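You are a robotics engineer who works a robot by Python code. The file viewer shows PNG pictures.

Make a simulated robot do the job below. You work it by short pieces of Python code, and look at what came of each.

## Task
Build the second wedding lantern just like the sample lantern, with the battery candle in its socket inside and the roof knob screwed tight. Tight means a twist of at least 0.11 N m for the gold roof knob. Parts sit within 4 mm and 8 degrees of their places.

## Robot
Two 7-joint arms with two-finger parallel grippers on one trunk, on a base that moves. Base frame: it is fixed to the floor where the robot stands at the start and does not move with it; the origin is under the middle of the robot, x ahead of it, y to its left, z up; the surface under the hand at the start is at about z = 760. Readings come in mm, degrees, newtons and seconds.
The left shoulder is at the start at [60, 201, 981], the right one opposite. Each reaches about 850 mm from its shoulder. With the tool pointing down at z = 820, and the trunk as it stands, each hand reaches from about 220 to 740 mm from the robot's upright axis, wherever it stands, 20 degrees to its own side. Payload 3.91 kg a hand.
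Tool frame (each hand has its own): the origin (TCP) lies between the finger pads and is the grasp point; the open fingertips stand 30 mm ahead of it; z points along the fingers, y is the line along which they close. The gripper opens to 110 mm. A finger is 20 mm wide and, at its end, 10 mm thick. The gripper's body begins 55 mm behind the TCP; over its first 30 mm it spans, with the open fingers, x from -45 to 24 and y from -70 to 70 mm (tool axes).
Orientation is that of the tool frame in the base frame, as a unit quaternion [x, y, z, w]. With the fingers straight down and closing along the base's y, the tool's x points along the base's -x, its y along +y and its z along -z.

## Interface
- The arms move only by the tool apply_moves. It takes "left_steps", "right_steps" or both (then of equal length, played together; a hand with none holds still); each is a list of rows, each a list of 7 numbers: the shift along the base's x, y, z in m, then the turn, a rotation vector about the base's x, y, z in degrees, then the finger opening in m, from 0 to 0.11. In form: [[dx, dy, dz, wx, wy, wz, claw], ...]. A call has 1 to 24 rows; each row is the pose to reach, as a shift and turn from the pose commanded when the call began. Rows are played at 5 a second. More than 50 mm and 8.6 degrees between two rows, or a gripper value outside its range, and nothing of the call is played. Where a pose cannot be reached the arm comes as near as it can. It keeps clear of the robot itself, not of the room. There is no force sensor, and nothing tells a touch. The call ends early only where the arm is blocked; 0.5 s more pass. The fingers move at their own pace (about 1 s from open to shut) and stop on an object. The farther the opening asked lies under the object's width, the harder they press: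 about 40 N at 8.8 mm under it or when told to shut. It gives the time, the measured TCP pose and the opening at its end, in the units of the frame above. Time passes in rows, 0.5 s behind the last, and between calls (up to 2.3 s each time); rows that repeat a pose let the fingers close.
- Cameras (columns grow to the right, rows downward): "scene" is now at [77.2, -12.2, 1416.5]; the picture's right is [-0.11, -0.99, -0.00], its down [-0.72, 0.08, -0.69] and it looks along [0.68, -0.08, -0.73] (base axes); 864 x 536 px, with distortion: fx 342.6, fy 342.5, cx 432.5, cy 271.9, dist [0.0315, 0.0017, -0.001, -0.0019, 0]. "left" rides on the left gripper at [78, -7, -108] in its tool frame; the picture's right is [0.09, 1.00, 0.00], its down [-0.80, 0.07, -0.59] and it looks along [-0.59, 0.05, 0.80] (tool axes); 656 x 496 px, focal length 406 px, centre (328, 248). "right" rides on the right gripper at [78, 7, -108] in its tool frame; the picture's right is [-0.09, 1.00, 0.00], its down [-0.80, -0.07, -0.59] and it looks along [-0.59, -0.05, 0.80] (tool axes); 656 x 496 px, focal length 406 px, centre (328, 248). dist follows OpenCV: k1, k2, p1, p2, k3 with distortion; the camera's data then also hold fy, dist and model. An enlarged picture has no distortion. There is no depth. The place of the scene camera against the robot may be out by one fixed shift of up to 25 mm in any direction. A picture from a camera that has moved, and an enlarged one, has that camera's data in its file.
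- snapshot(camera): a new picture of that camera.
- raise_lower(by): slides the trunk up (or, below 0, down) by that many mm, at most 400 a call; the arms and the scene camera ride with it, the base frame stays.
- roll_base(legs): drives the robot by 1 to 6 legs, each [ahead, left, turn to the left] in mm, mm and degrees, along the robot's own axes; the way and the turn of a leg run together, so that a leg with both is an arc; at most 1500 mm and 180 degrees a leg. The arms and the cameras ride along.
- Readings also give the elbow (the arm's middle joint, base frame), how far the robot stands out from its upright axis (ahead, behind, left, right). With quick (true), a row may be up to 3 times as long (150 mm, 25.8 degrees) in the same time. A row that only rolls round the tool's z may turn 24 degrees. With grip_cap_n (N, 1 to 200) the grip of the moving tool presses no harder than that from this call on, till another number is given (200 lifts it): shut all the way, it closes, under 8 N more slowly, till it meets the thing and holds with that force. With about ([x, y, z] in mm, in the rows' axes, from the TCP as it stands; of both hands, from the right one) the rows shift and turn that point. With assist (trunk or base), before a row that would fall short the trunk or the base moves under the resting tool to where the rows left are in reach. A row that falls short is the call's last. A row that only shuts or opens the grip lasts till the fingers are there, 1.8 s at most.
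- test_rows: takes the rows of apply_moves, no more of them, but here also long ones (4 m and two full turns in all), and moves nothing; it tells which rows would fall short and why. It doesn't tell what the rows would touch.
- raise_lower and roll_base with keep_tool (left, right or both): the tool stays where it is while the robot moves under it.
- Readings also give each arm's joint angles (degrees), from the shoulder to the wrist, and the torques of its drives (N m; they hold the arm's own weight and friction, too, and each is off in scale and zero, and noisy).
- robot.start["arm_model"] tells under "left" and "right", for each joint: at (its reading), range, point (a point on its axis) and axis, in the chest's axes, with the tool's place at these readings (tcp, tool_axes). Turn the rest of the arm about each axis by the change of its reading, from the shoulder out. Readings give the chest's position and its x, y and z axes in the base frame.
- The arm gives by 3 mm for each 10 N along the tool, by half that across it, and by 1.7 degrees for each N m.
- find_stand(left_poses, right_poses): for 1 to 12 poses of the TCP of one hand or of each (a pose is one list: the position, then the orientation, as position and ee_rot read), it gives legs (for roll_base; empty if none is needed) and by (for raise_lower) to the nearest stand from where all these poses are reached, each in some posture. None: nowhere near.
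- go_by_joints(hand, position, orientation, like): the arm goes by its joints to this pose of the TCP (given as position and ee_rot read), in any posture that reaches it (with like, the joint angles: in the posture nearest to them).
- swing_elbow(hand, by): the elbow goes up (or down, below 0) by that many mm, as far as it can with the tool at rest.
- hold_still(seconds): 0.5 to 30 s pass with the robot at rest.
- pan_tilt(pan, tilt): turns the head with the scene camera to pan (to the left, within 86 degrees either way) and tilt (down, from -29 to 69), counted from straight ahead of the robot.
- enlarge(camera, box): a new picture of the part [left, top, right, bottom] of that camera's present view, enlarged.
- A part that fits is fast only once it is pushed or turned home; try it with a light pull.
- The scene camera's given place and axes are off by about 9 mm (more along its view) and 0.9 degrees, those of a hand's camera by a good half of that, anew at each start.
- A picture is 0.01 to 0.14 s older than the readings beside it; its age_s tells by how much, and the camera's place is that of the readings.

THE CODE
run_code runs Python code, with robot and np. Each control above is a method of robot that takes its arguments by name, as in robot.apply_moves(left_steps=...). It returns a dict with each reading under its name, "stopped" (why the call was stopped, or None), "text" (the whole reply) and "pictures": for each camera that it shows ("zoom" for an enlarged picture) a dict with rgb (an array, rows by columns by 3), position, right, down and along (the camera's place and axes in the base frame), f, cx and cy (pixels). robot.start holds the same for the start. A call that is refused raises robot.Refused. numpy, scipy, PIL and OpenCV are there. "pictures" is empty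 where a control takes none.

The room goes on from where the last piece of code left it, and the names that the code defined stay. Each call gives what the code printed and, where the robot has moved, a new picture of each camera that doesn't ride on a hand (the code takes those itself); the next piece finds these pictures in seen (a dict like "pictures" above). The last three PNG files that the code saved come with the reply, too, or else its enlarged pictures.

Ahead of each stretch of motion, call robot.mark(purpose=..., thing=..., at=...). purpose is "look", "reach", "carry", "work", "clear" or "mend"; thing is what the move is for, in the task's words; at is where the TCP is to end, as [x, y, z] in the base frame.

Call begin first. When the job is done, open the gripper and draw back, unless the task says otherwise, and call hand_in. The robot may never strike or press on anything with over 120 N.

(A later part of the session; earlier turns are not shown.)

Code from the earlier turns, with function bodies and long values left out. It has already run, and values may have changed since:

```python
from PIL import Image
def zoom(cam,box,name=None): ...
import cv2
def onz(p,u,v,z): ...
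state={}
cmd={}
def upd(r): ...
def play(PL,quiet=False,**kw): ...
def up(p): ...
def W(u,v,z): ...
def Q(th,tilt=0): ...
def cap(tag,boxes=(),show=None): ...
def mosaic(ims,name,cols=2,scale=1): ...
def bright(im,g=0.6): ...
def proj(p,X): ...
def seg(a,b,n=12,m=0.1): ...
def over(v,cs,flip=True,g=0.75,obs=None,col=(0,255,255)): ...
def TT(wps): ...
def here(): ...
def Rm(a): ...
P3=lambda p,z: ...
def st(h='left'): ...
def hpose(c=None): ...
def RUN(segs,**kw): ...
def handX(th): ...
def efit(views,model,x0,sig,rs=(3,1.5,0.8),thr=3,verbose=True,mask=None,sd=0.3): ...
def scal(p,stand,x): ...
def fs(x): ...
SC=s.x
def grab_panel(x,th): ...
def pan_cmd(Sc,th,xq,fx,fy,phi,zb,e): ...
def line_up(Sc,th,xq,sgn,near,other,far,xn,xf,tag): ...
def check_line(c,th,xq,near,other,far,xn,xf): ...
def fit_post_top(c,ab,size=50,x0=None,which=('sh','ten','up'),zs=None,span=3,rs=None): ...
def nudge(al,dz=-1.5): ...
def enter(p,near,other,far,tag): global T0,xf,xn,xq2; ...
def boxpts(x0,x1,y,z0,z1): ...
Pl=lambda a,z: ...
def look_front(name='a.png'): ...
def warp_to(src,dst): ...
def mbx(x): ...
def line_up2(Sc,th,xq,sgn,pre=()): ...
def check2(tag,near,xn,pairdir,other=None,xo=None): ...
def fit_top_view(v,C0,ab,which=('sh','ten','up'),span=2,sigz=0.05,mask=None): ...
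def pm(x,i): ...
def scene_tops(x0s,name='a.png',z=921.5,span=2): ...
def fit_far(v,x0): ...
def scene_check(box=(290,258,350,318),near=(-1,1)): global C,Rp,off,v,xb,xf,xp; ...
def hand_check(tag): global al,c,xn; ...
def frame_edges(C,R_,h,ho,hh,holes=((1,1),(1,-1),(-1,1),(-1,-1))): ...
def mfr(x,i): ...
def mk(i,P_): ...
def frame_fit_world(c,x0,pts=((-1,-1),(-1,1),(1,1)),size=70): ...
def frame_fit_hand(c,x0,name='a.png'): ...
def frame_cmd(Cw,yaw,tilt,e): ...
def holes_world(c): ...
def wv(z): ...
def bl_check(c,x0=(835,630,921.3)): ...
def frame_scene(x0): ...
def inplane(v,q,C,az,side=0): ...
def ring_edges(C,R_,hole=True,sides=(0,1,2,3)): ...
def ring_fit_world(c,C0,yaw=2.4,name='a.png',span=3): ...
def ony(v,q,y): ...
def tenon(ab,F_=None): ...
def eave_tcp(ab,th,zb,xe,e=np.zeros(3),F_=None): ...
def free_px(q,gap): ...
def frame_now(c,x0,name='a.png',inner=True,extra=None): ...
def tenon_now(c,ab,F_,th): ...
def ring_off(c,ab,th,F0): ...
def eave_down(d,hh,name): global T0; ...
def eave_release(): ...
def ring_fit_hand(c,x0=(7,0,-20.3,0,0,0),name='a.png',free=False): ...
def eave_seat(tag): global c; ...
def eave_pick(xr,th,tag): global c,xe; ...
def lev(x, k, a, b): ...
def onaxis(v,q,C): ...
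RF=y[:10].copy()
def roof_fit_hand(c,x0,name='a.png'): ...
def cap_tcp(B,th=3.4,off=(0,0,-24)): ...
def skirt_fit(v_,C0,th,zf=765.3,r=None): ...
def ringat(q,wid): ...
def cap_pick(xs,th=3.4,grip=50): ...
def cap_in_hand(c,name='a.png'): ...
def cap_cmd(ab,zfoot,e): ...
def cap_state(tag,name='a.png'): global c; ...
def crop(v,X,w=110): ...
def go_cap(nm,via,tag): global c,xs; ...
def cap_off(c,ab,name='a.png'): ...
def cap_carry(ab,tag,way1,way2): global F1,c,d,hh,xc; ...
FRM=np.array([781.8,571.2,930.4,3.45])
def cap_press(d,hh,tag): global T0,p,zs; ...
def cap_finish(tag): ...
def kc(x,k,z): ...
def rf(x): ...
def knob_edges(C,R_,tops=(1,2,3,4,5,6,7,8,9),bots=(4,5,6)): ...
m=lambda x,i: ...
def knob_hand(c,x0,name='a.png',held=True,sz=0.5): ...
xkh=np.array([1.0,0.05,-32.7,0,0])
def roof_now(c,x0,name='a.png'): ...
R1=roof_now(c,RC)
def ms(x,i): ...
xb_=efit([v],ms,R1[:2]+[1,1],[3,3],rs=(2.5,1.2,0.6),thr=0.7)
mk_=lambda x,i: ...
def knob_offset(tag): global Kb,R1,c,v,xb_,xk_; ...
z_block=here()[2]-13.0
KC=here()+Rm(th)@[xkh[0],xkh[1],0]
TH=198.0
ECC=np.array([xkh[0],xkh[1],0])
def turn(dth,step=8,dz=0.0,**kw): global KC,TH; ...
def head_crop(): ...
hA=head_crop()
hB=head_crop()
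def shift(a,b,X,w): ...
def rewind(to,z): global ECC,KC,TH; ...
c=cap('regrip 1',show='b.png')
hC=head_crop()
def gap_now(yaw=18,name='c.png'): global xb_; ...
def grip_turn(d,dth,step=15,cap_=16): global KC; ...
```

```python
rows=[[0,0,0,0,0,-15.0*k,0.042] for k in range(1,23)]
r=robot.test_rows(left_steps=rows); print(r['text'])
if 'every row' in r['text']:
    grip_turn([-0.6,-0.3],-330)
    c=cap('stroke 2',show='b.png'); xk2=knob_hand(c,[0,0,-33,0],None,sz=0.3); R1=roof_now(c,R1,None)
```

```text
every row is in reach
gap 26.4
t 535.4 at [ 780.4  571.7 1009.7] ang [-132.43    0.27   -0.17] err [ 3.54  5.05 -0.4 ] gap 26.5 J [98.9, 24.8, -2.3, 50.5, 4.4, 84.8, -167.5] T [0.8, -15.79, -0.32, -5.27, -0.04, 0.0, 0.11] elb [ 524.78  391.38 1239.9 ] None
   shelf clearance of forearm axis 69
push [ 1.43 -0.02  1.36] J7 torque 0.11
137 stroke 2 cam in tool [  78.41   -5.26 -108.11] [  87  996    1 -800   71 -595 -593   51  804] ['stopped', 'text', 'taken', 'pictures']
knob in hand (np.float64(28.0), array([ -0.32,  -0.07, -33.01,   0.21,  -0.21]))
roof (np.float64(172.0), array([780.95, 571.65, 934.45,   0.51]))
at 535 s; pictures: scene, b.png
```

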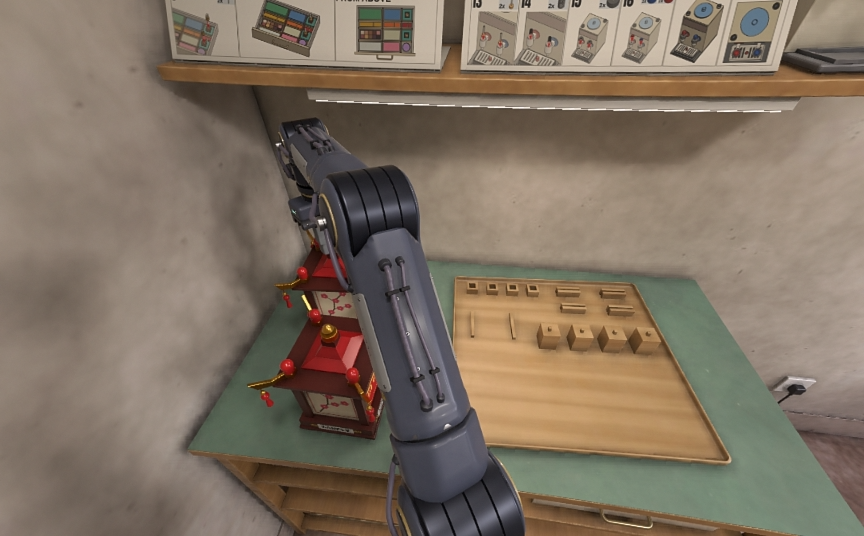

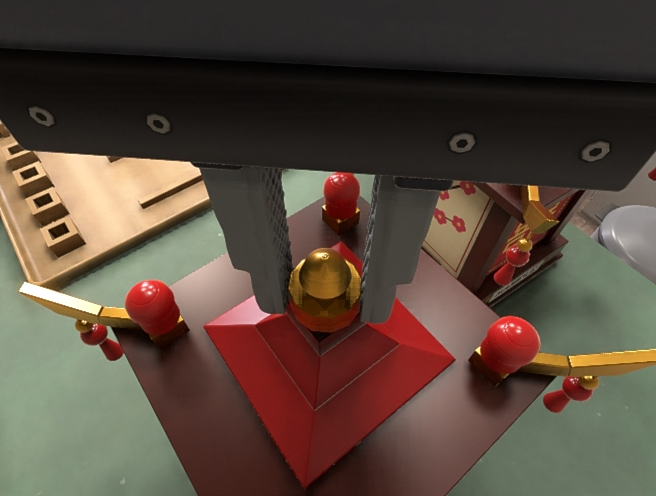

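```python
F2=frame_now(c,FRM,None,inner=False)
rewind(198,z_block+2.7)
c=cap('regrip 2'); xk2=knob_hand(c,[0,0,-33,0],None,held=False,sz=0.3); R1=roof_now(c,R1,None); F2=frame_now(c,F2,'a.png',inner=False)
g2=gap_now()
```

```text
frame (np.float64(149.0), array([780.65, 571.5 , 930.04,   1.89]))
t 540.1 at [ 780.84  572.2  1008.2 ] ang [197.9    0.12   0.11] err [ 3.99  5.55 -1.  ] gap 41.4 J [73.6, 31.7, -55.6, 50.6, 35.8, 89.9, 148.7] T [-0.26, -15.02, -2.59, -4.37, -0.08, 0.01, 0.05] elb [ 574.07  331.17 1215.8 ] None
   shelf clearance of forearm axis 71
138 regrip 2 cam in tool [  79.14   -5.27 -109.65] [  88  996    2 -800   72 -595 -593   50  803] ['stopped', 'text', 'taken', 'pictures']
knob in hand (np.float64(43.0), array([ -0.12,   0.13, -32.99,   0.26,  -0.06]))
roof (np.float64(163.0), array([781.39, 571.43, 933.39,   2.2 ]))
frame (np.float64(131.0), array([780.98, 571.27, 929.55,   3.31]))
block [783.24 572.11   2.3 ] knob gap, yaw (np.float64(28.0), array([ 2.21, 18.07]))
at 540 s; pictures: scene, a.png, c.png
```

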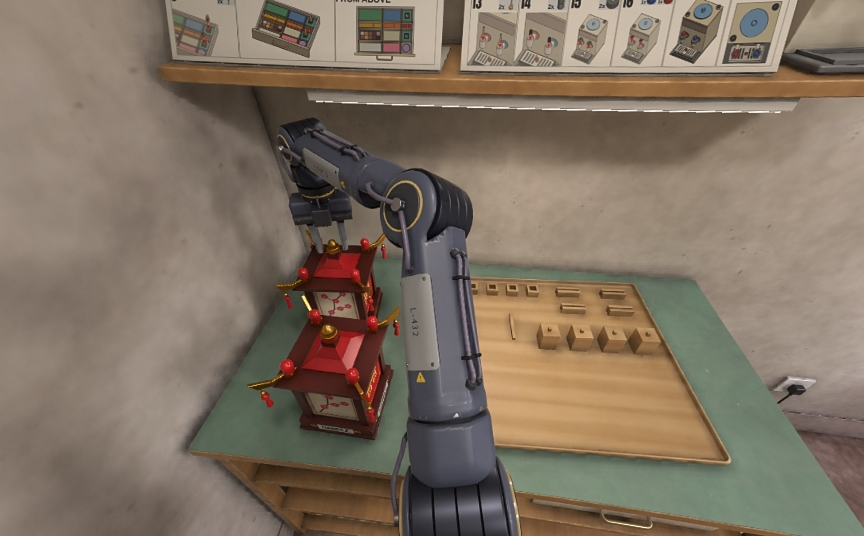

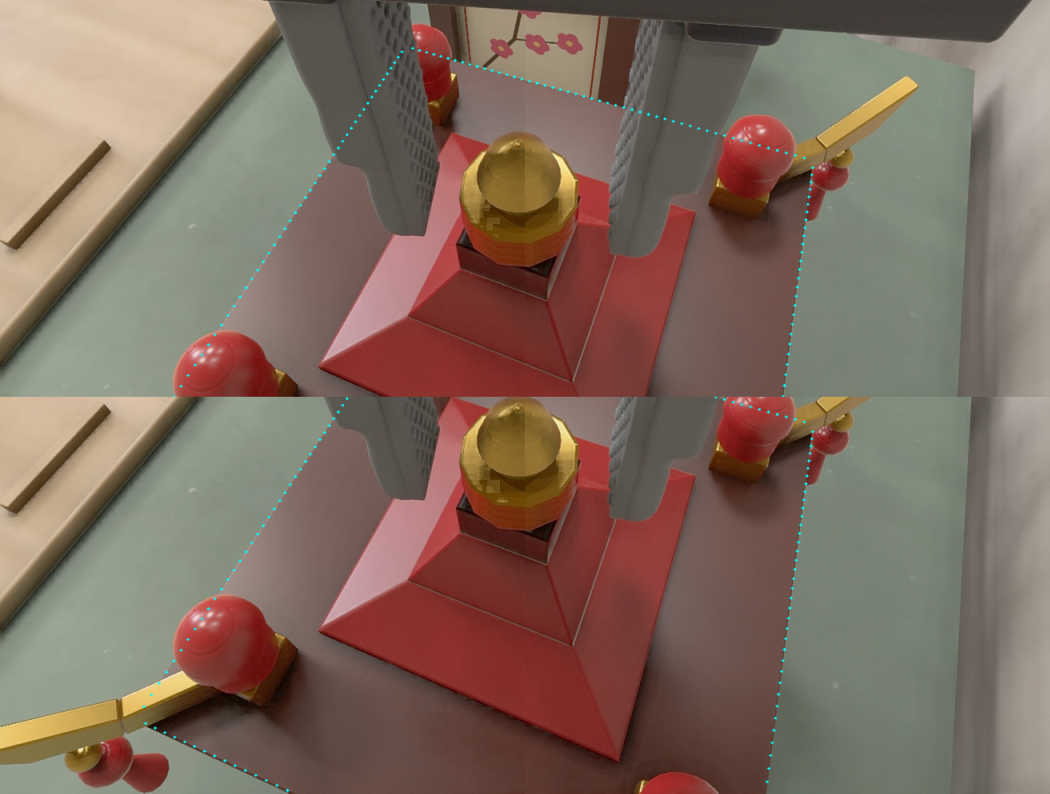

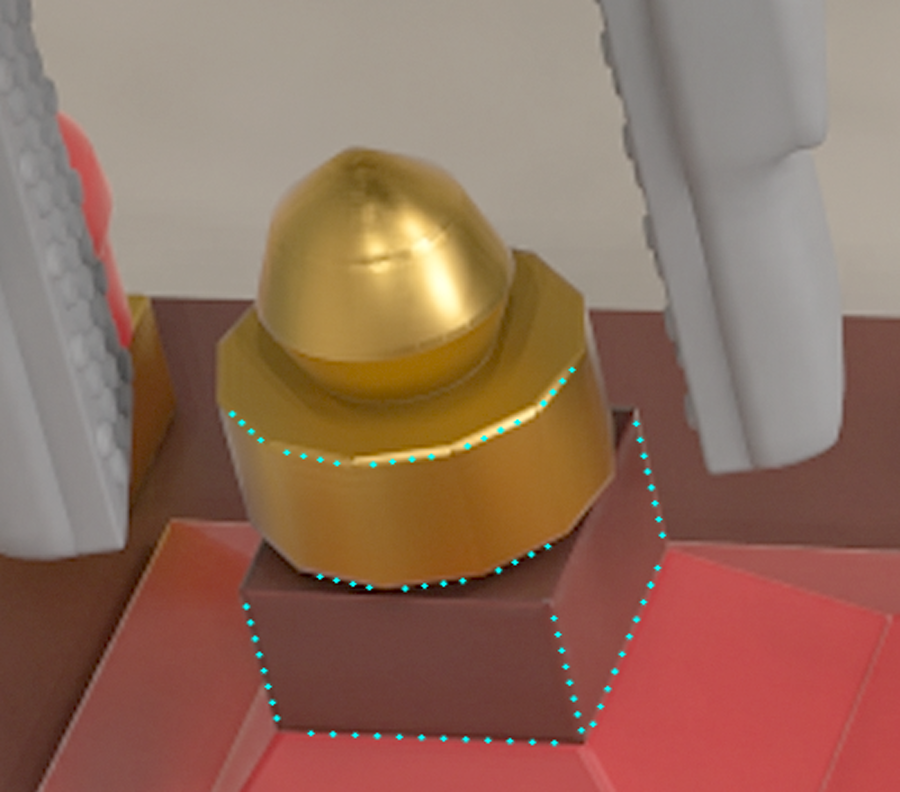

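```python
grip_turn([0,0],-330)
rewind(198,z_block+1.8)
c=cap('regrip 3'); xk2=knob_hand(c,[0,0,-33,0],None,held=False,sz=0.3); R1=roof_now(c,R1,None)
g3=gap_now()
# the sample's knob, measured the same way
vs_=scal(zoom('scene',[305,318,353,348]),1,SC); zb=937.0
q=onz(vs_,432,330,zb+RF[8]); Image.fromarray(bright(vs_['rgb'],.55)).save('b.png'); print(q)
```

```text
gap 26.4
t 546.5 at [ 781.38  571.66 1008.9 ] ang [-132.3     0.27   -0.17] err [ 4.53  5.01 -0.3 ] gap 26.3 J [98.4, 24.8, -3.2, 50.8, 5.2, 84.5, -167.6] T [1.0, -15.05, -0.31, -5.61, 0.09, 0.11, 0.05] elb [ 525.79  392.1  1245.1 ] None
   shelf clearance of forearm axis 70
push [2.46 0.89 0.36] J7 torque 0.05
t 551.2 at [ 781.77  570.96 1008.5 ] ang [198.02   0.     0.11] err [4.92 4.31 0.2 ] gap 41.5 J [74.1, 31.3, -54.0, 50.6, 34.7, 89.6, 149.3] T [-0.58, -14.79, -2.88, -4.76, 0.0, 0.05, 0.1] elb [ 573.38  335.85 1216.2 ] None
   shelf clearance of forearm axis 71
139 regrip 3 cam in tool [  77.39   -7.11 -108.21] [  88  996    0 -800   71 -596 -593   52  803] ['stopped', 'text', 'taken', 'pictures']
knob in hand (np.float64(44.0), array([ -0.55,   0.13, -33.  ,   0.91,  -0.04]))
roof (np.float64(161.0), array([781.53, 570.7 , 933.71,   3.02]))
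block [783.2  572.27   2.3 ] knob gap, yaw (np.float64(27.0), array([ 1.36, 18.41]))
[562.38 510.7  962.11]
at 551 s; pictures: scene, c.png, b.png
```

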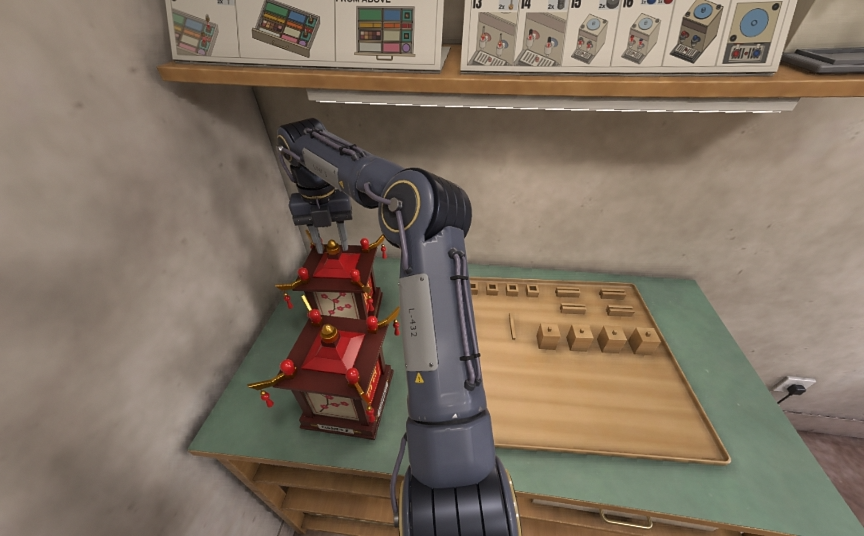

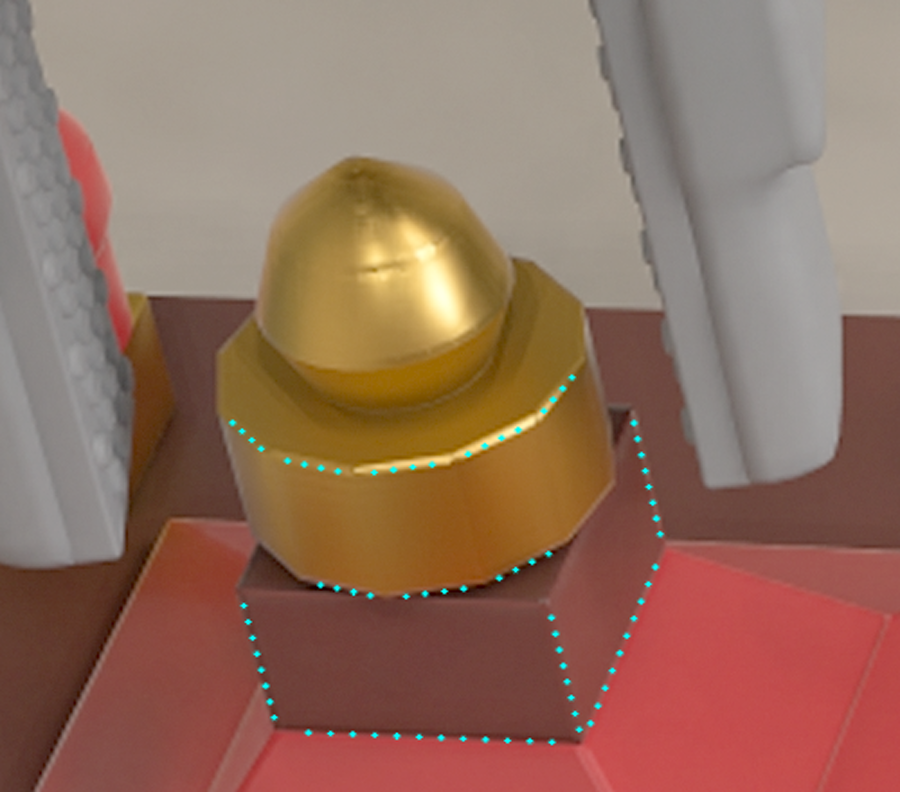

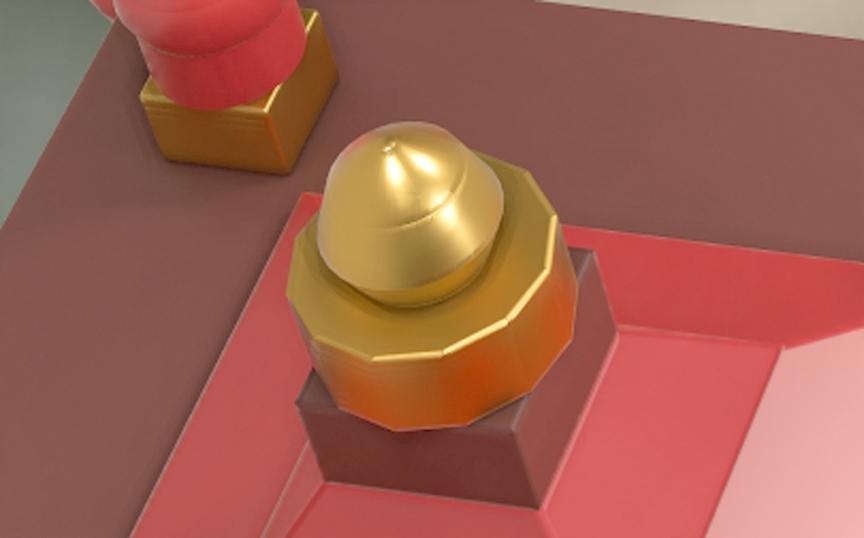

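```python
Pb=np.array([onz(vs_,*q,zb+RF[8]) for q in((322,481),(540,507),(618,328))]); Cs_=(Pb[0]+Pb[2])/2; print(Cs_,np.linalg.norm(Pb[0]-Pb[1]))
def mb(x,i):
    C=np.array([x[0],x[1],zb]); R_=Rm(x[2]); k=RF[7]; P_=lambda a,b,z:C+R_@[a*k,b*k,z]
    return [seg(P_(-1,-1,RF[8]),P_(-1,1,RF[8]),12),seg(P_(-1,-1,RF[8]),P_(1,-1,RF[8]),10),seg(P_(-1,1,RF[8]),P_(-1,1,RF[9]),8),seg(P_(1,-1,RF[8]),P_(1,-1,RF[9]),8),seg(P_(-1,-1,RF[8]),P_(-1,-1,RF[9]),8)]
x=efit([vs_],mb,[Cs_[0],Cs_[1],-2.8],[3,3,2],rs=(1,0.5),thr=0.6)
mk_=lambda y,i:knob_edges(np.array([x[0],x[1],zb+RF[9]+y[0]]),Rm(y[1]),tops=(3,4,5,6,7),bots=(4,5,6))
for y0 in(5,12,19):
    y=efit([vs_],mk_,[0,y0],[3,4],rs=(0.8,0.5),thr=0.7)
mosaic([over(vs_,mb(x,0)+mk_(y,0),False,.55)],'a.png',cols=1)
```

```text
[553.33 503.22 962.11] 24.204519785121388
fit [553.29 503.12  -2.75] n 46 inl 1.00 med 0.08
fit [-0.31  8.87] n 32 inl 0.97 med 0.09
fit [-0.3  11.57] n 32 inl 0.97 med 0.09
fit [-0.36 15.88] n 32 inl 0.94 med 0.12
at 551 s; pictures: a.png
```

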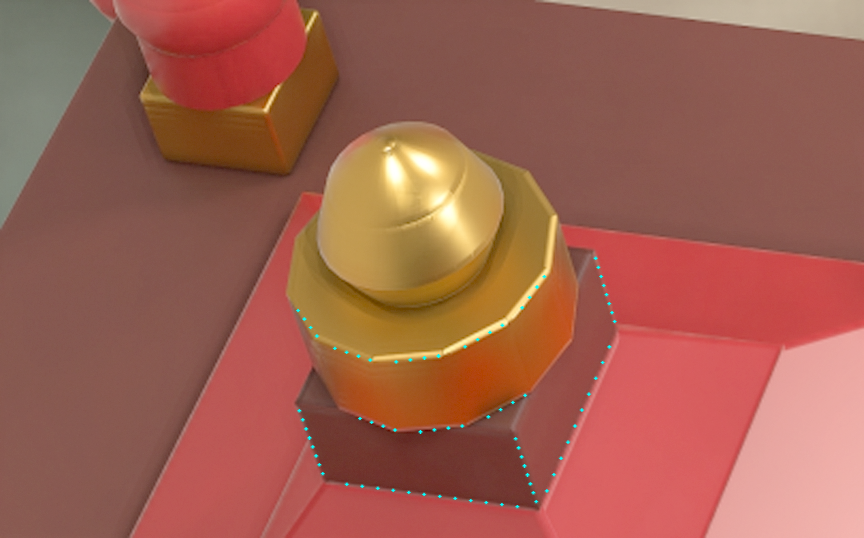

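```python
grip_turn([-0.2,0],-330)
c=cap('stroke 4'); R2=roof_now(c,R1-[0,0,0,1.5],None)
if abs(state['left_joint torques'][6]-0.08)<0.13 and R2[3]>-0.8:
    rewind(198,z_block+0.9)
    c=cap('regrip 4'); xk2=knob_hand(c,[0,0,-33,0],None,held=False,sz=0.3); R1=roof_now(c,R1,None)
    g4=gap_now()
```

```text
gap 26.8
t 557.7 at [ 779.58  572.67 1007.5 ] ang [-132.43    0.16   -0.2 ] err [ 2.53  5.95 -0.8 ] gap 26.5 J [99.0, 24.8, -2.1, 50.9, 4.4, 84.4, -167.5] T [1.13, -14.99, -0.23, -5.72, -0.07, 0.1, 0.05] elb [ 526.86  394.26 1245.2 ] None
   shelf clearance of forearm axis 70
push [2.64 1.19 0.32] J7 torque 0.05
140 stroke 4 cam in tool [  77.26   -5.21 -108.46] [  87  996    0 -801   70 -594 -592   52  804] ['stopped', 'text', 'taken', 'pictures']
roof (np.float64(154.0), array([779.88, 572.17, 934.75,   0.37]))
t 562.5 at [ 780.16  572.03 1006.5 ] ang [197.9    0.01   0.23] err [ 3.11  5.32 -0.9 ] gap 41.3 J [73.6, 31.7, -55.5, 51.0, 35.9, 89.5, 148.6] T [-0.66, -15.42, -2.96, -4.29, -0.1, -0.01, 0.08] elb [ 575.09  336.97 1214.1 ] None
   shelf clearance of forearm axis 73
141 regrip 4 cam in tool [  79.23   -6.47 -108.92] [  87  996    1 -802   70 -593 -591   51  805] ['stopped', 'text', 'taken', 'pictures']
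knob in hand (np.float64(46.0), array([ -0.63,   0.85, -32.94,   0.86,  -0.09]))
roof (np.float64(157.0), array([781.51, 571.24, 933.36,   2.07]))
block [783.37 572.18   2.37] knob gap, yaw (np.float64(28.0), array([ 0.41, 18.69]))
at 562 s; pictures: scene, c.png
```

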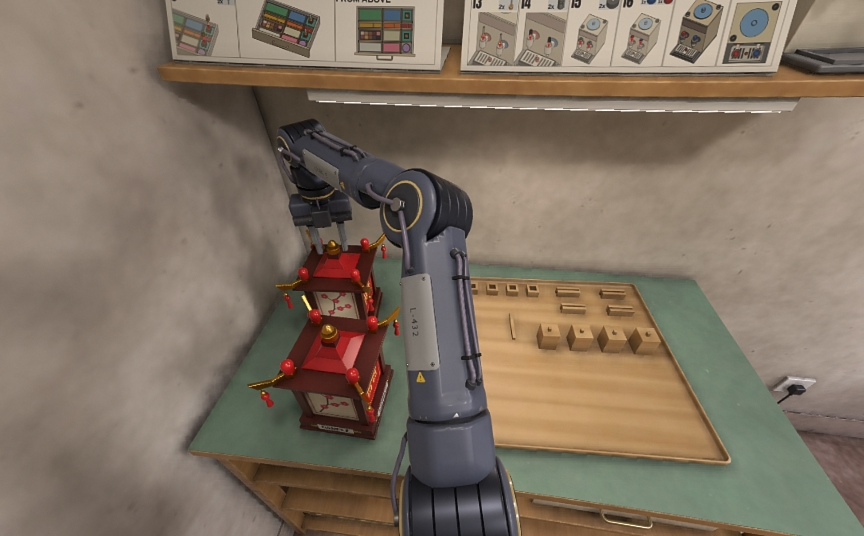

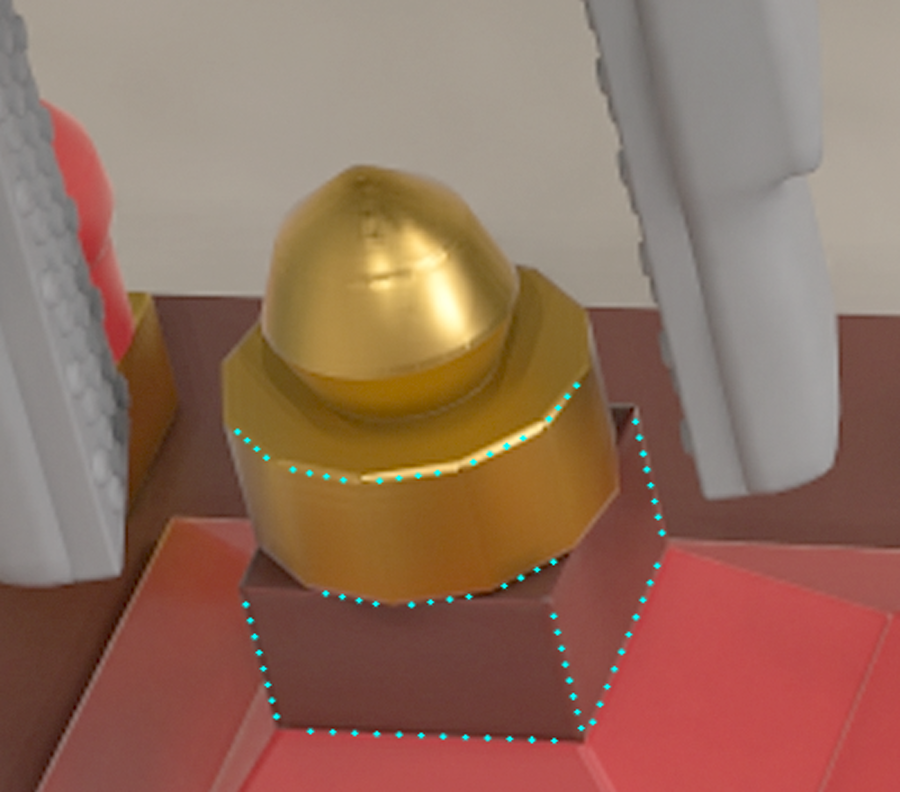

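```python
def probe(tag):
    global c,R2
    c=cap(tag); out=None
    for y0 in(0,-2.5):
        x=roof_now(c,R2+[0,0,0,y0],None); sc=efit.q[0]*efit.q[1]
        t,Rh=hpose(c)
        if out is None: out=x
        if abs(x[3]-out[3])<0.3: break
    R2=x if abs(x[3]-out[3])<0.3 else out
    print('>>> hand',TH,'roof yaw %.2f'%R2[3],'J7 torque',state['left_joint torques'][6],'gap',c['gap'])
KC=KC-[0,0,1.0]
grip_turn([-0.2,0.4],-120,12,cap_=18)
R2=np.array([780.8,571.6,934,0.6]); probe('last stroke 120')
for k in range(8):
    if R2[3]<-0.7 or state['left_joint torques'][6]<-0.06: break
    turn(-15,7.5); probe('step %d'%k)
Image.fromarray(up(c['pic'])['rgb']).save('b.png')
```

```text
gap 26.6
t 566.5 at [ 780.62  572.22 1005.7 ] ang [77.49  0.15  0.21] err [ 3.26  5.83 -0.7 ] gap 26.7 J [82.0, 27.9, -35.5, 50.4, 23.0, 86.9, 33.8] T [0.42, -15.11, -1.67, -5.02, -0.06, 0.15, 0.06] elb [ 553.2   356.97 1230.9 ] None
   shelf clearance of forearm axis 72
push [ 1.14  0.72 -0.05] J7 torque 0.06
142 last stroke 120 cam in tool [  76.97   -8.22 -109.83] [  89  996    1 -802   72 -593 -590   52  805] ['stopped', 'text', 'taken', 'pictures']
roof (np.float64(153.0), array([781.03, 571.17, 934.64,   1.  ]))
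>>> hand 78 roof yaw 1.00 J7 torque 0.06 gap 26.7
t 567.2 at [ 780.38  572.02 1005.7 ] ang [63.02  0.21  0.08] err [ 3.02  5.62 -0.7 ] gap 26.7 J [83.0, 27.4, -33.1, 50.6, 21.5, 86.5, 20.0] T [0.38, -14.77, -1.37, -5.25, -0.11, 0.22, -0.03] elb [ 550.19  358.56 1229.9 ] None
   shelf clearance of forearm axis 72
push [ 1.83  0.83 -0.48] J7 torque -0.03
143 step 0 cam in tool [  77.56   -7.64 -109.12] [  88  996    0 -801   71 -595 -592   52  804] ['stopped', 'text', 'taken', 'pictures']
roof (np.float64(160.0), array([780.26, 570.74, 934.61,   0.44]))
>>> hand 63 roof yaw 0.44 J7 torque -0.03 gap 26.7
t 567.9 at [ 781.81  571.4  1006.8 ] ang [48.15  0.22  0.05] err [4.45 5.01 0.4 ] gap 26.7 J [84.0, 27.2, -30.8, 50.6, 20.1, 86.3, 5.9] T [0.14, -15.27, -1.25, -5.31, -0.04, 0.16, -0.18] elb [ 548.74  362.72 1233.5 ] None
   shelf clearance of forearm axis 72
push [1.77 0.24 0.35] J7 torque -0.18
144 step 1 cam in tool [  77.58   -7.21 -107.71] [  89  996   -2 -801   71 -594 -592   54  804] ['stopped', 'text', 'taken', 'pictures']
roof (np.float64(163.0), array([781.06, 570.15, 935.78,  -0.23]))
>>> hand 48 roof yaw -0.23 J7 torque -0.18 gap 26.7
at 568 s; pictures: scene, b.png
```

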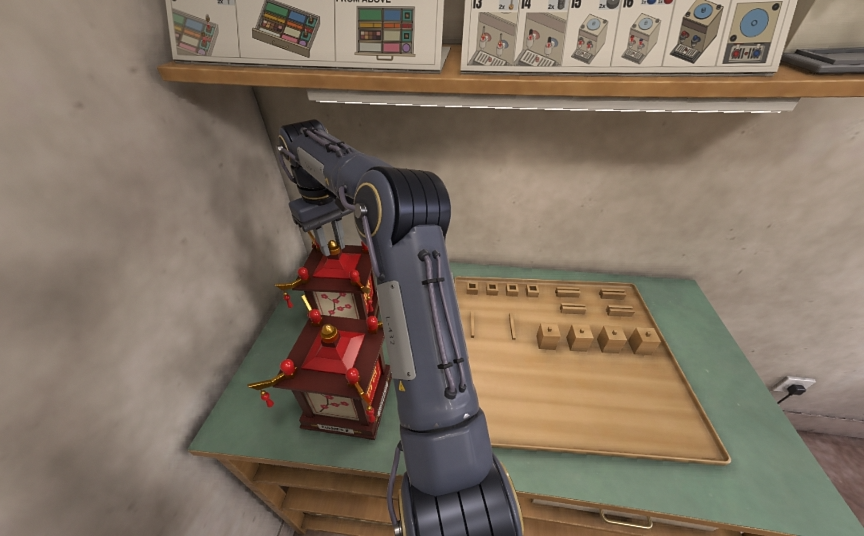

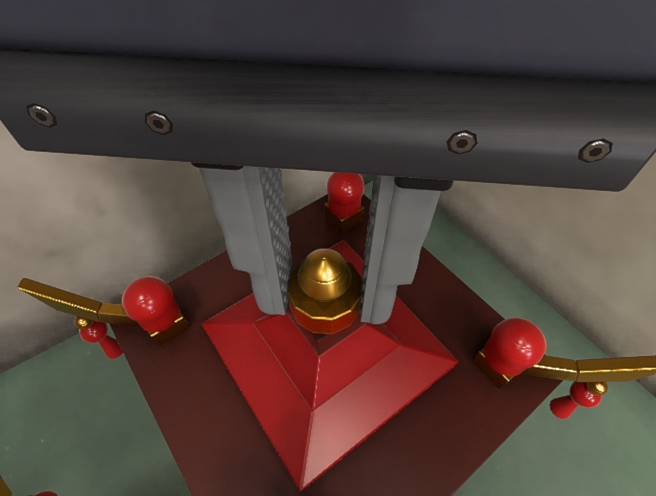

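```python
tq=[state['left_joint torques'][6]]
for k in range(4):
    upd(robot.hold_still(seconds=0.5)); tq.append(state['left_joint torques'][6])
idle=[0.07,0.03,0.1,0.04,0.13,0.13,0.15,0.12,0.07,0.04,0.04,0.05,0.09,0.13,0.14,0.05,0.06,0.04,0.11,0.1,0.06,0.17,0.14,0.04,0.06,0.07,0.14,0.04,0.11,0.1,0.13,0.1,0.03,0.09,0.14,0.08,0.16,0.12,0.06,0.09,0.06,0.1,0.05,0.1,0.08]
print(tq,np.mean(tq),'idle',np.mean(idle),np.std(idle),'free running',np.mean([0.02,0.08,0.11,0.05,0.05,0.06]))
c=cap('tight?'); xk2=knob_hand(c,[0,0,-33,0],'a.png',sz=0.3); R3=roof_now(c,R2,None); F3=frame_now(c,[781,571,930.4,1.5],None,inner=False)
g5=gap_now(yaw=18)
v=scal(zoom('scene',[265,222,405,335]),1,SC); Image.fromarray(bright(v['rgb'],.55)).save('b.png')
```

```text
[-0.18, -0.1, -0.06, -0.06, -0.04] -0.088 idle 0.08911111111111111 0.03869092470232507 free running 0.06166666666666667
145 tight? cam in tool [  77.67   -7.17 -107.8 ] [  88  996   -2 -801   70 -594 -592   54  804] ['stopped', 'text', 'taken', 'pictures']
knob in hand (np.float64(32.0), array([ -1.06,  -0.05, -32.99,   0.71,  -0.29]))
roof (np.float64(155.0), array([781.11, 570.11, 936.11,   0.22]))
frame (np.float64(142.0), array([781.42, 570.52, 930.51,   1.82]))
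block [783.24 571.78   0.19] knob gap, yaw (np.float64(25.0), array([-0.  , 19.07]))
at 570 s; pictures: scene, a.png, c.png, b.png
```

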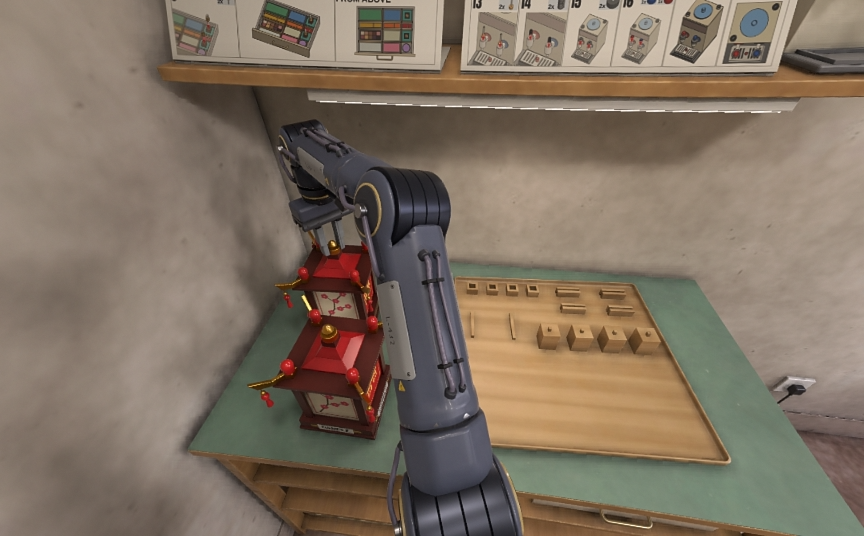

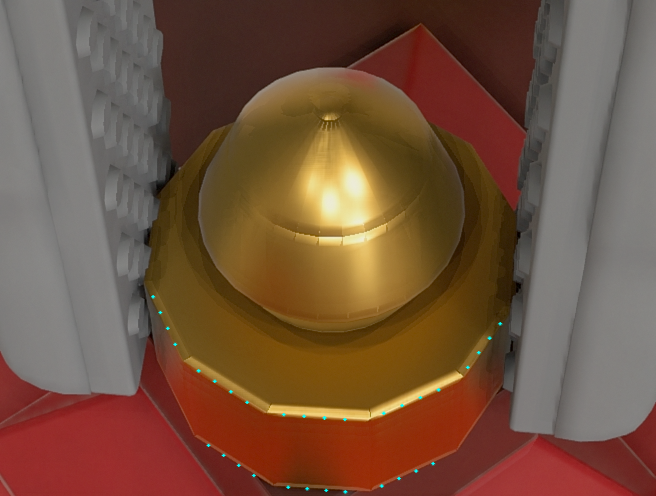

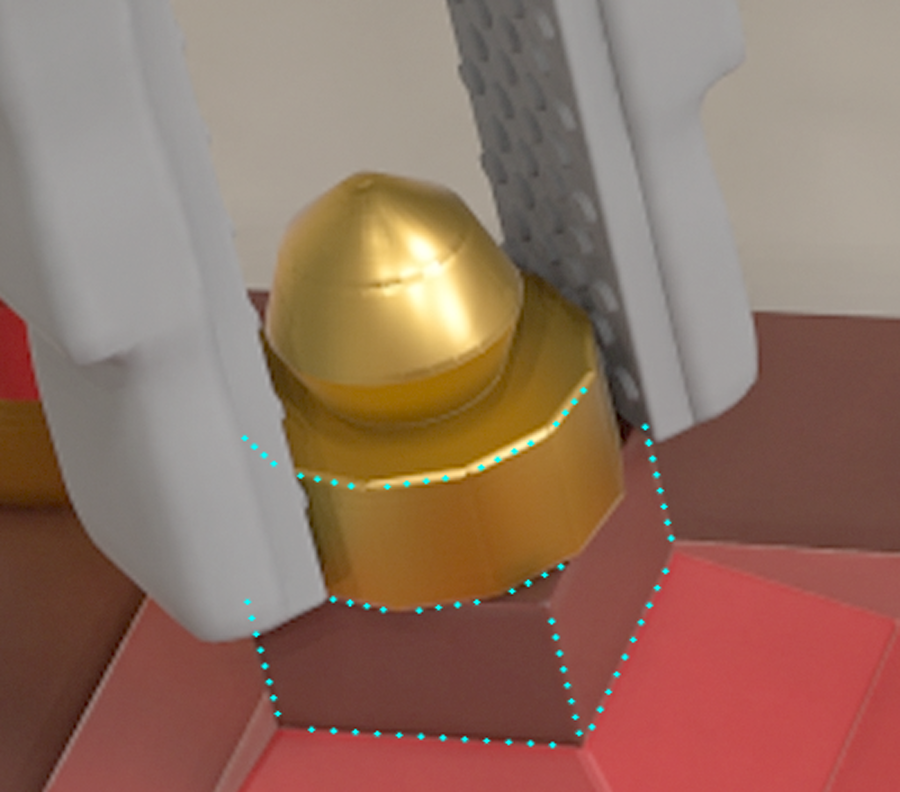

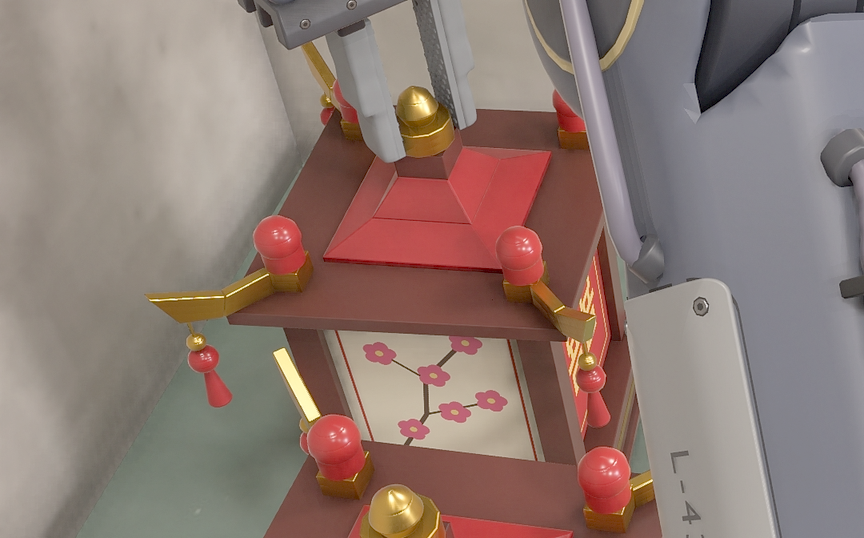

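```python
robot.mark(purpose='work',thing='gold roof knob tightened',at=list(W(*KC)))
turn(-10,5)
tq=[state['left_joint torques'][6]]
for k in range(3):
    upd(robot.hold_still(seconds=0.5)); tq.append(state['left_joint torques'][6])
print(tq,np.mean(tq),'twist',np.mean(idle)-np.mean(tq))
c=cap('tight'); xk2=knob_hand(c,[-1,0,-33,1],'a.png',sz=0.3); R3=roof_now(c,R3,None); F3=frame_now(c,F3,None,inner=False); print(c['gap'])
v=scal(zoom('scene',[265,222,405,335]),1,SC); Image.fromarray(bright(v['rgb'],.55)).save('b.png')
```

```text
t 570.7 at [ 782.11  571.2  1006.8 ] ang [38.24  0.23  0.03] err [4.75 4.81 0.4 ] gap 27.0 J [84.8, 27.0, -29.2, 50.4, 19.2, 86.2, -3.6] T [0.07, -15.41, -1.09, -5.51, -0.08, 0.05, -0.26] elb [ 550.97  362.54 1233.5 ] None
   shelf clearance of forearm axis 71
push [2.3  0.33 0.62] J7 torque -0.26
[-0.26, -0.19, -0.19, -0.18] -0.20500000000000002 twist 0.2941111111111111
146 tight cam in tool [  78.12   -7.66 -107.33] [  89  996   -1 -802   71 -593 -591   53  805] ['stopped', 'text', 'taken', 'pictures']
knob in hand (np.float64(32.0), array([ -0.86,  -0.06, -32.99,   2.47,  -0.27]))
roof (np.float64(164.0), array([781.29, 569.98, 935.63,   0.19]))
frame (np.float64(141.0), array([781.64, 570.29, 930.26,   1.59]))
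26.9
at 572 s; pictures: scene, a.png, b.png
```

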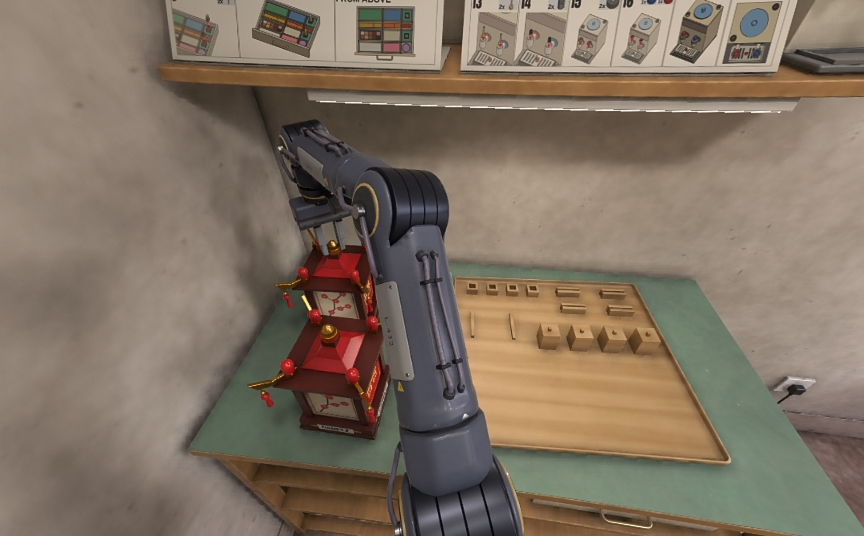

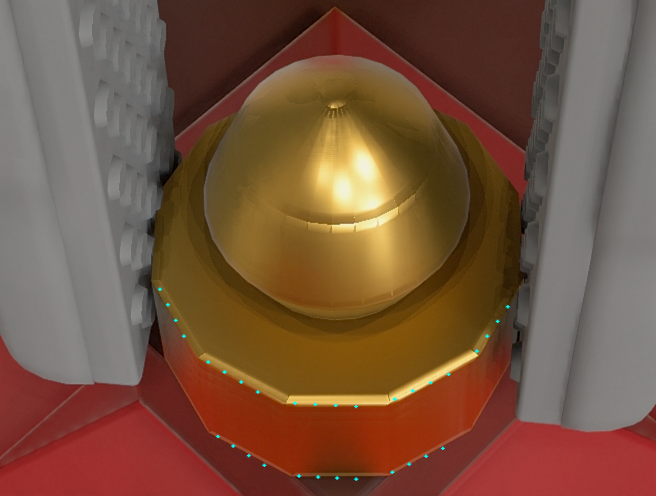

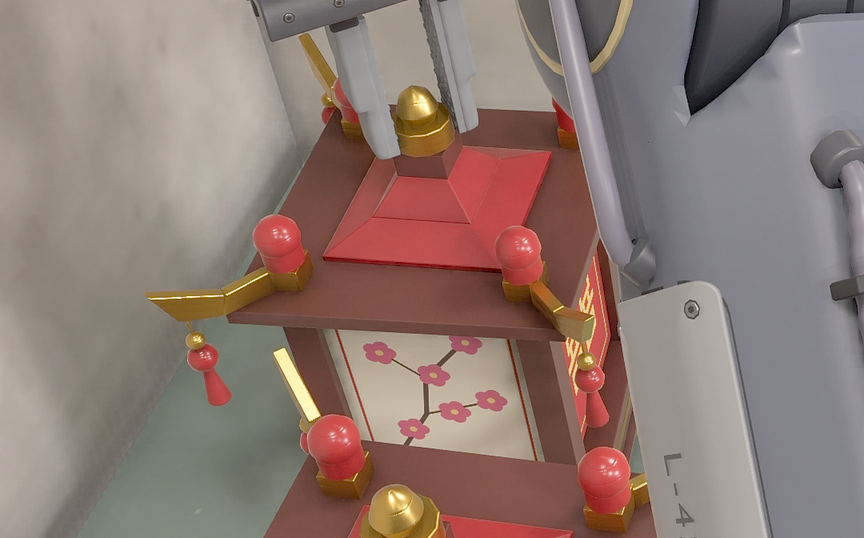

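```python
p=here()
robot.mark(purpose='clear',thing='gold roof knob',at=list(W(p[0],p[1],1017)))
RUN([([(p,None,44),(None,None,None)],8,8,0,0),([(P3(p,1017),None,None)],6,8,0,0)])
c=cap('knob released',show='b.png'); R4=roof_now(c,R3+[0,0,-1,1.5],None); F4=frame_now(c,F3+[0,0,0,1],'a.png',inner=False)
g6=gap_now(yaw=12)
```

```text
4 rows
t 574.2 at [ 780.99  571.29 1018.4 ] ang [37.67  0.21  0.15] err [3.63 4.9  1.4 ] gap 43.8 J [84.9, 26.7, -29.2, 49.0, 19.0, 87.9, -3.8] T [0.12, -15.38, -1.58, -5.19, 0.0, 0.13, 0.13] elb [ 550.24  363.54 1235.6 ] None
   shelf clearance of forearm axis 62
147 knob released cam in tool [  77.12   -8.48 -107.64] [  88  996    1 -800   71 -596 -593   52  803] ['stopped', 'text', 'taken', 'pictures']
roof (np.float64(174.0), array([781.61, 571.22, 936.82,   1.49]))
frame (np.float64(134.0), array([781.96, 571.44, 931.79,   2.83]))
block [783.9  572.23   1.24] knob gap, yaw (np.float64(20.0), array([0.12, 9.63]))
at 574 s; pictures: scene, b.png, a.png, c.png
```

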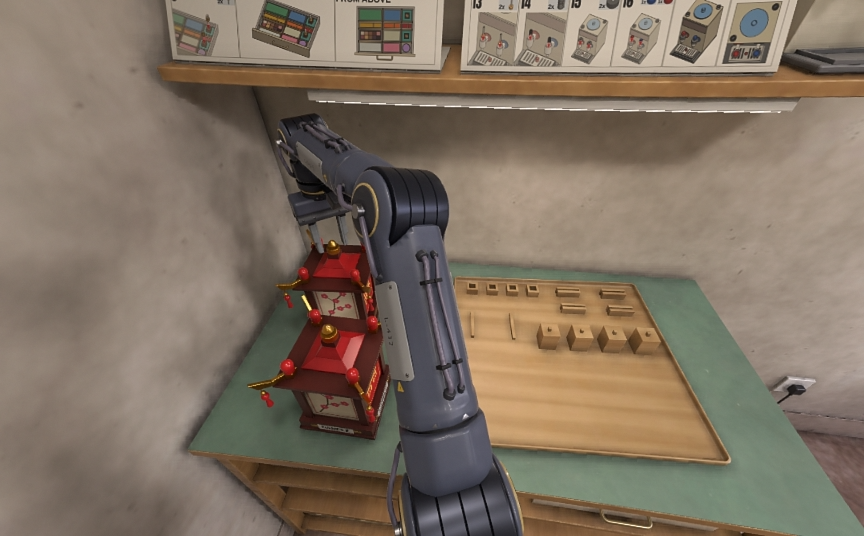

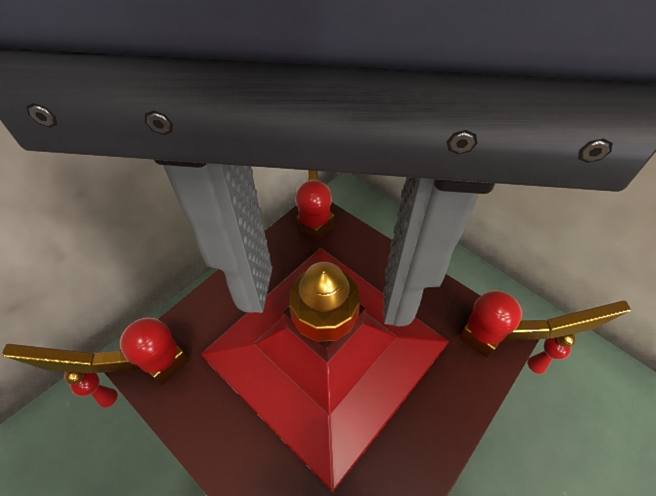

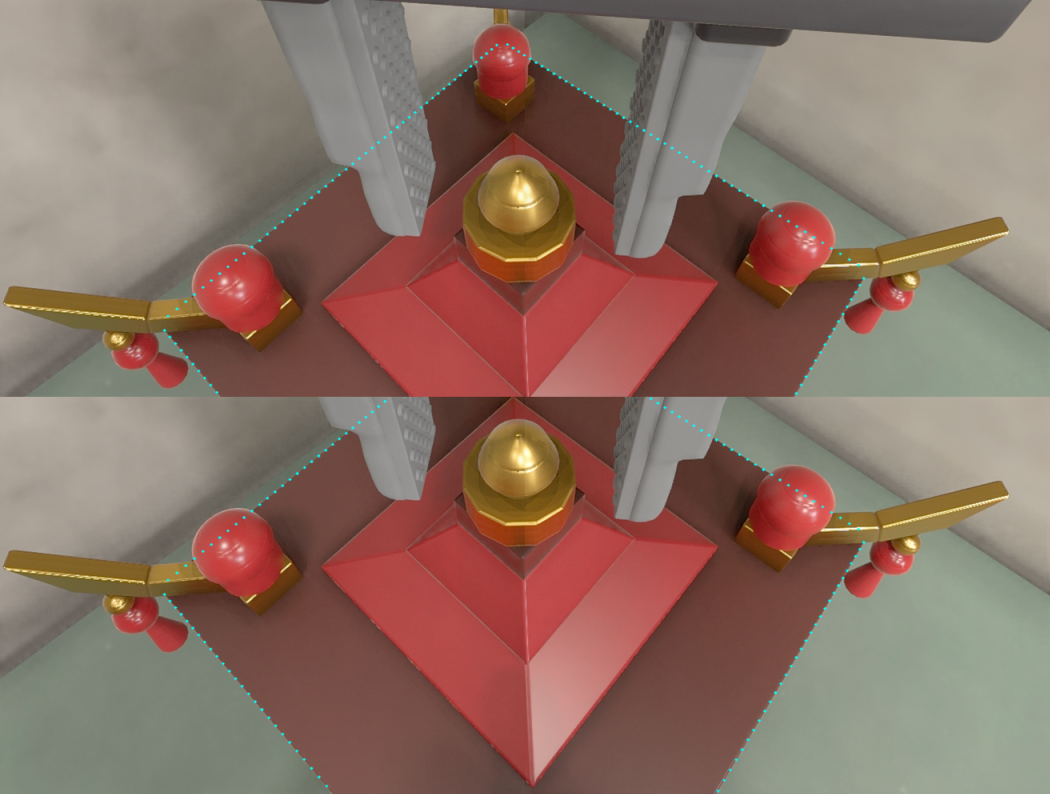

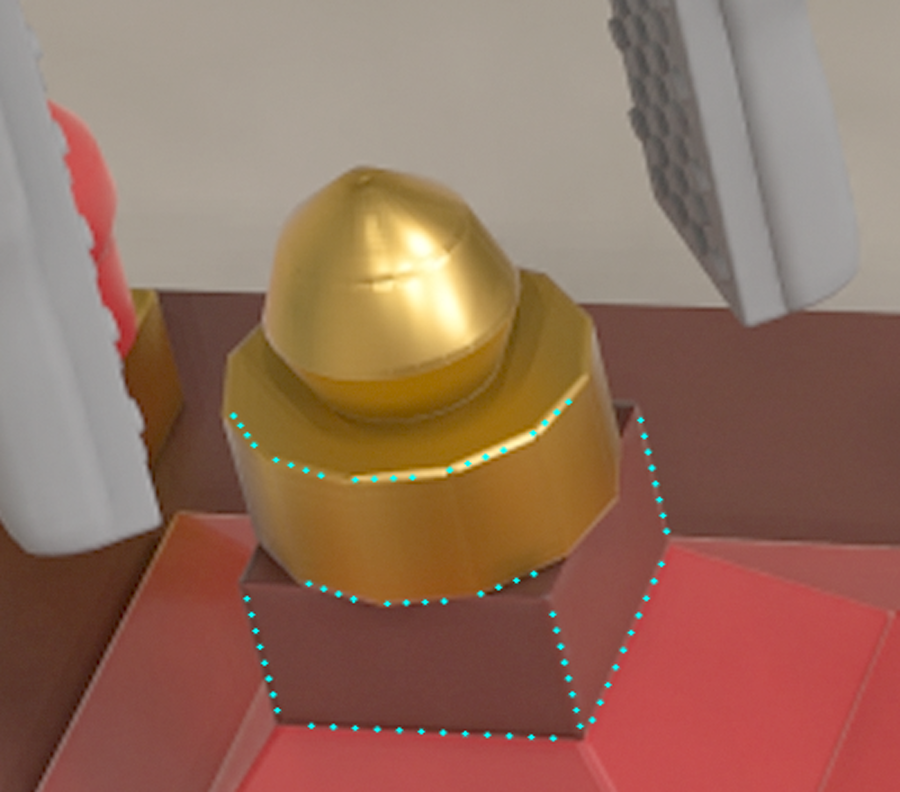

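```python
p=here(); p1=p-42*handX(38)
robot.mark(purpose='clear',thing='gold roof knob',at=list(W(690,250,1000)))
RUN([([(P3(p1,1018),None,None)],14,8,0,0),([((735,470,1020),None,50),((715,385,1010),Q(62),60)],30,8,1,1)])
c=cap('leaving',show='b.png')
v=scal(zoom('scene',[265,222,405,335]),1,SC); Image.fromarray(bright(v['rgb'],.55)).save('c.png')
```

```text
13 rows
t 577.5 at [ 717.24  387.9  1009.2 ] ang [61.68 -0.04  0.11] err [ 2.24  2.9  -0.8 ] gap 62.7 J [55.2, 1.1, -24.1, 88.7, -3.5, 70.7, 48.4] T [-1.22, -8.65, 0.46, -5.17, 0.03, 0.07, 0.1] elb [ 428.52  321.32 1317.6 ] None
   shelf clearance of forearm axis 90
148 leaving cam in tool [  76.94   -7.91 -108.67] [  89  996    1 -801   72 -594 -592   52  804] ['stopped', 'text', 'taken', 'pictures']
at 577 s; pictures: scene, b.png, c.png
```

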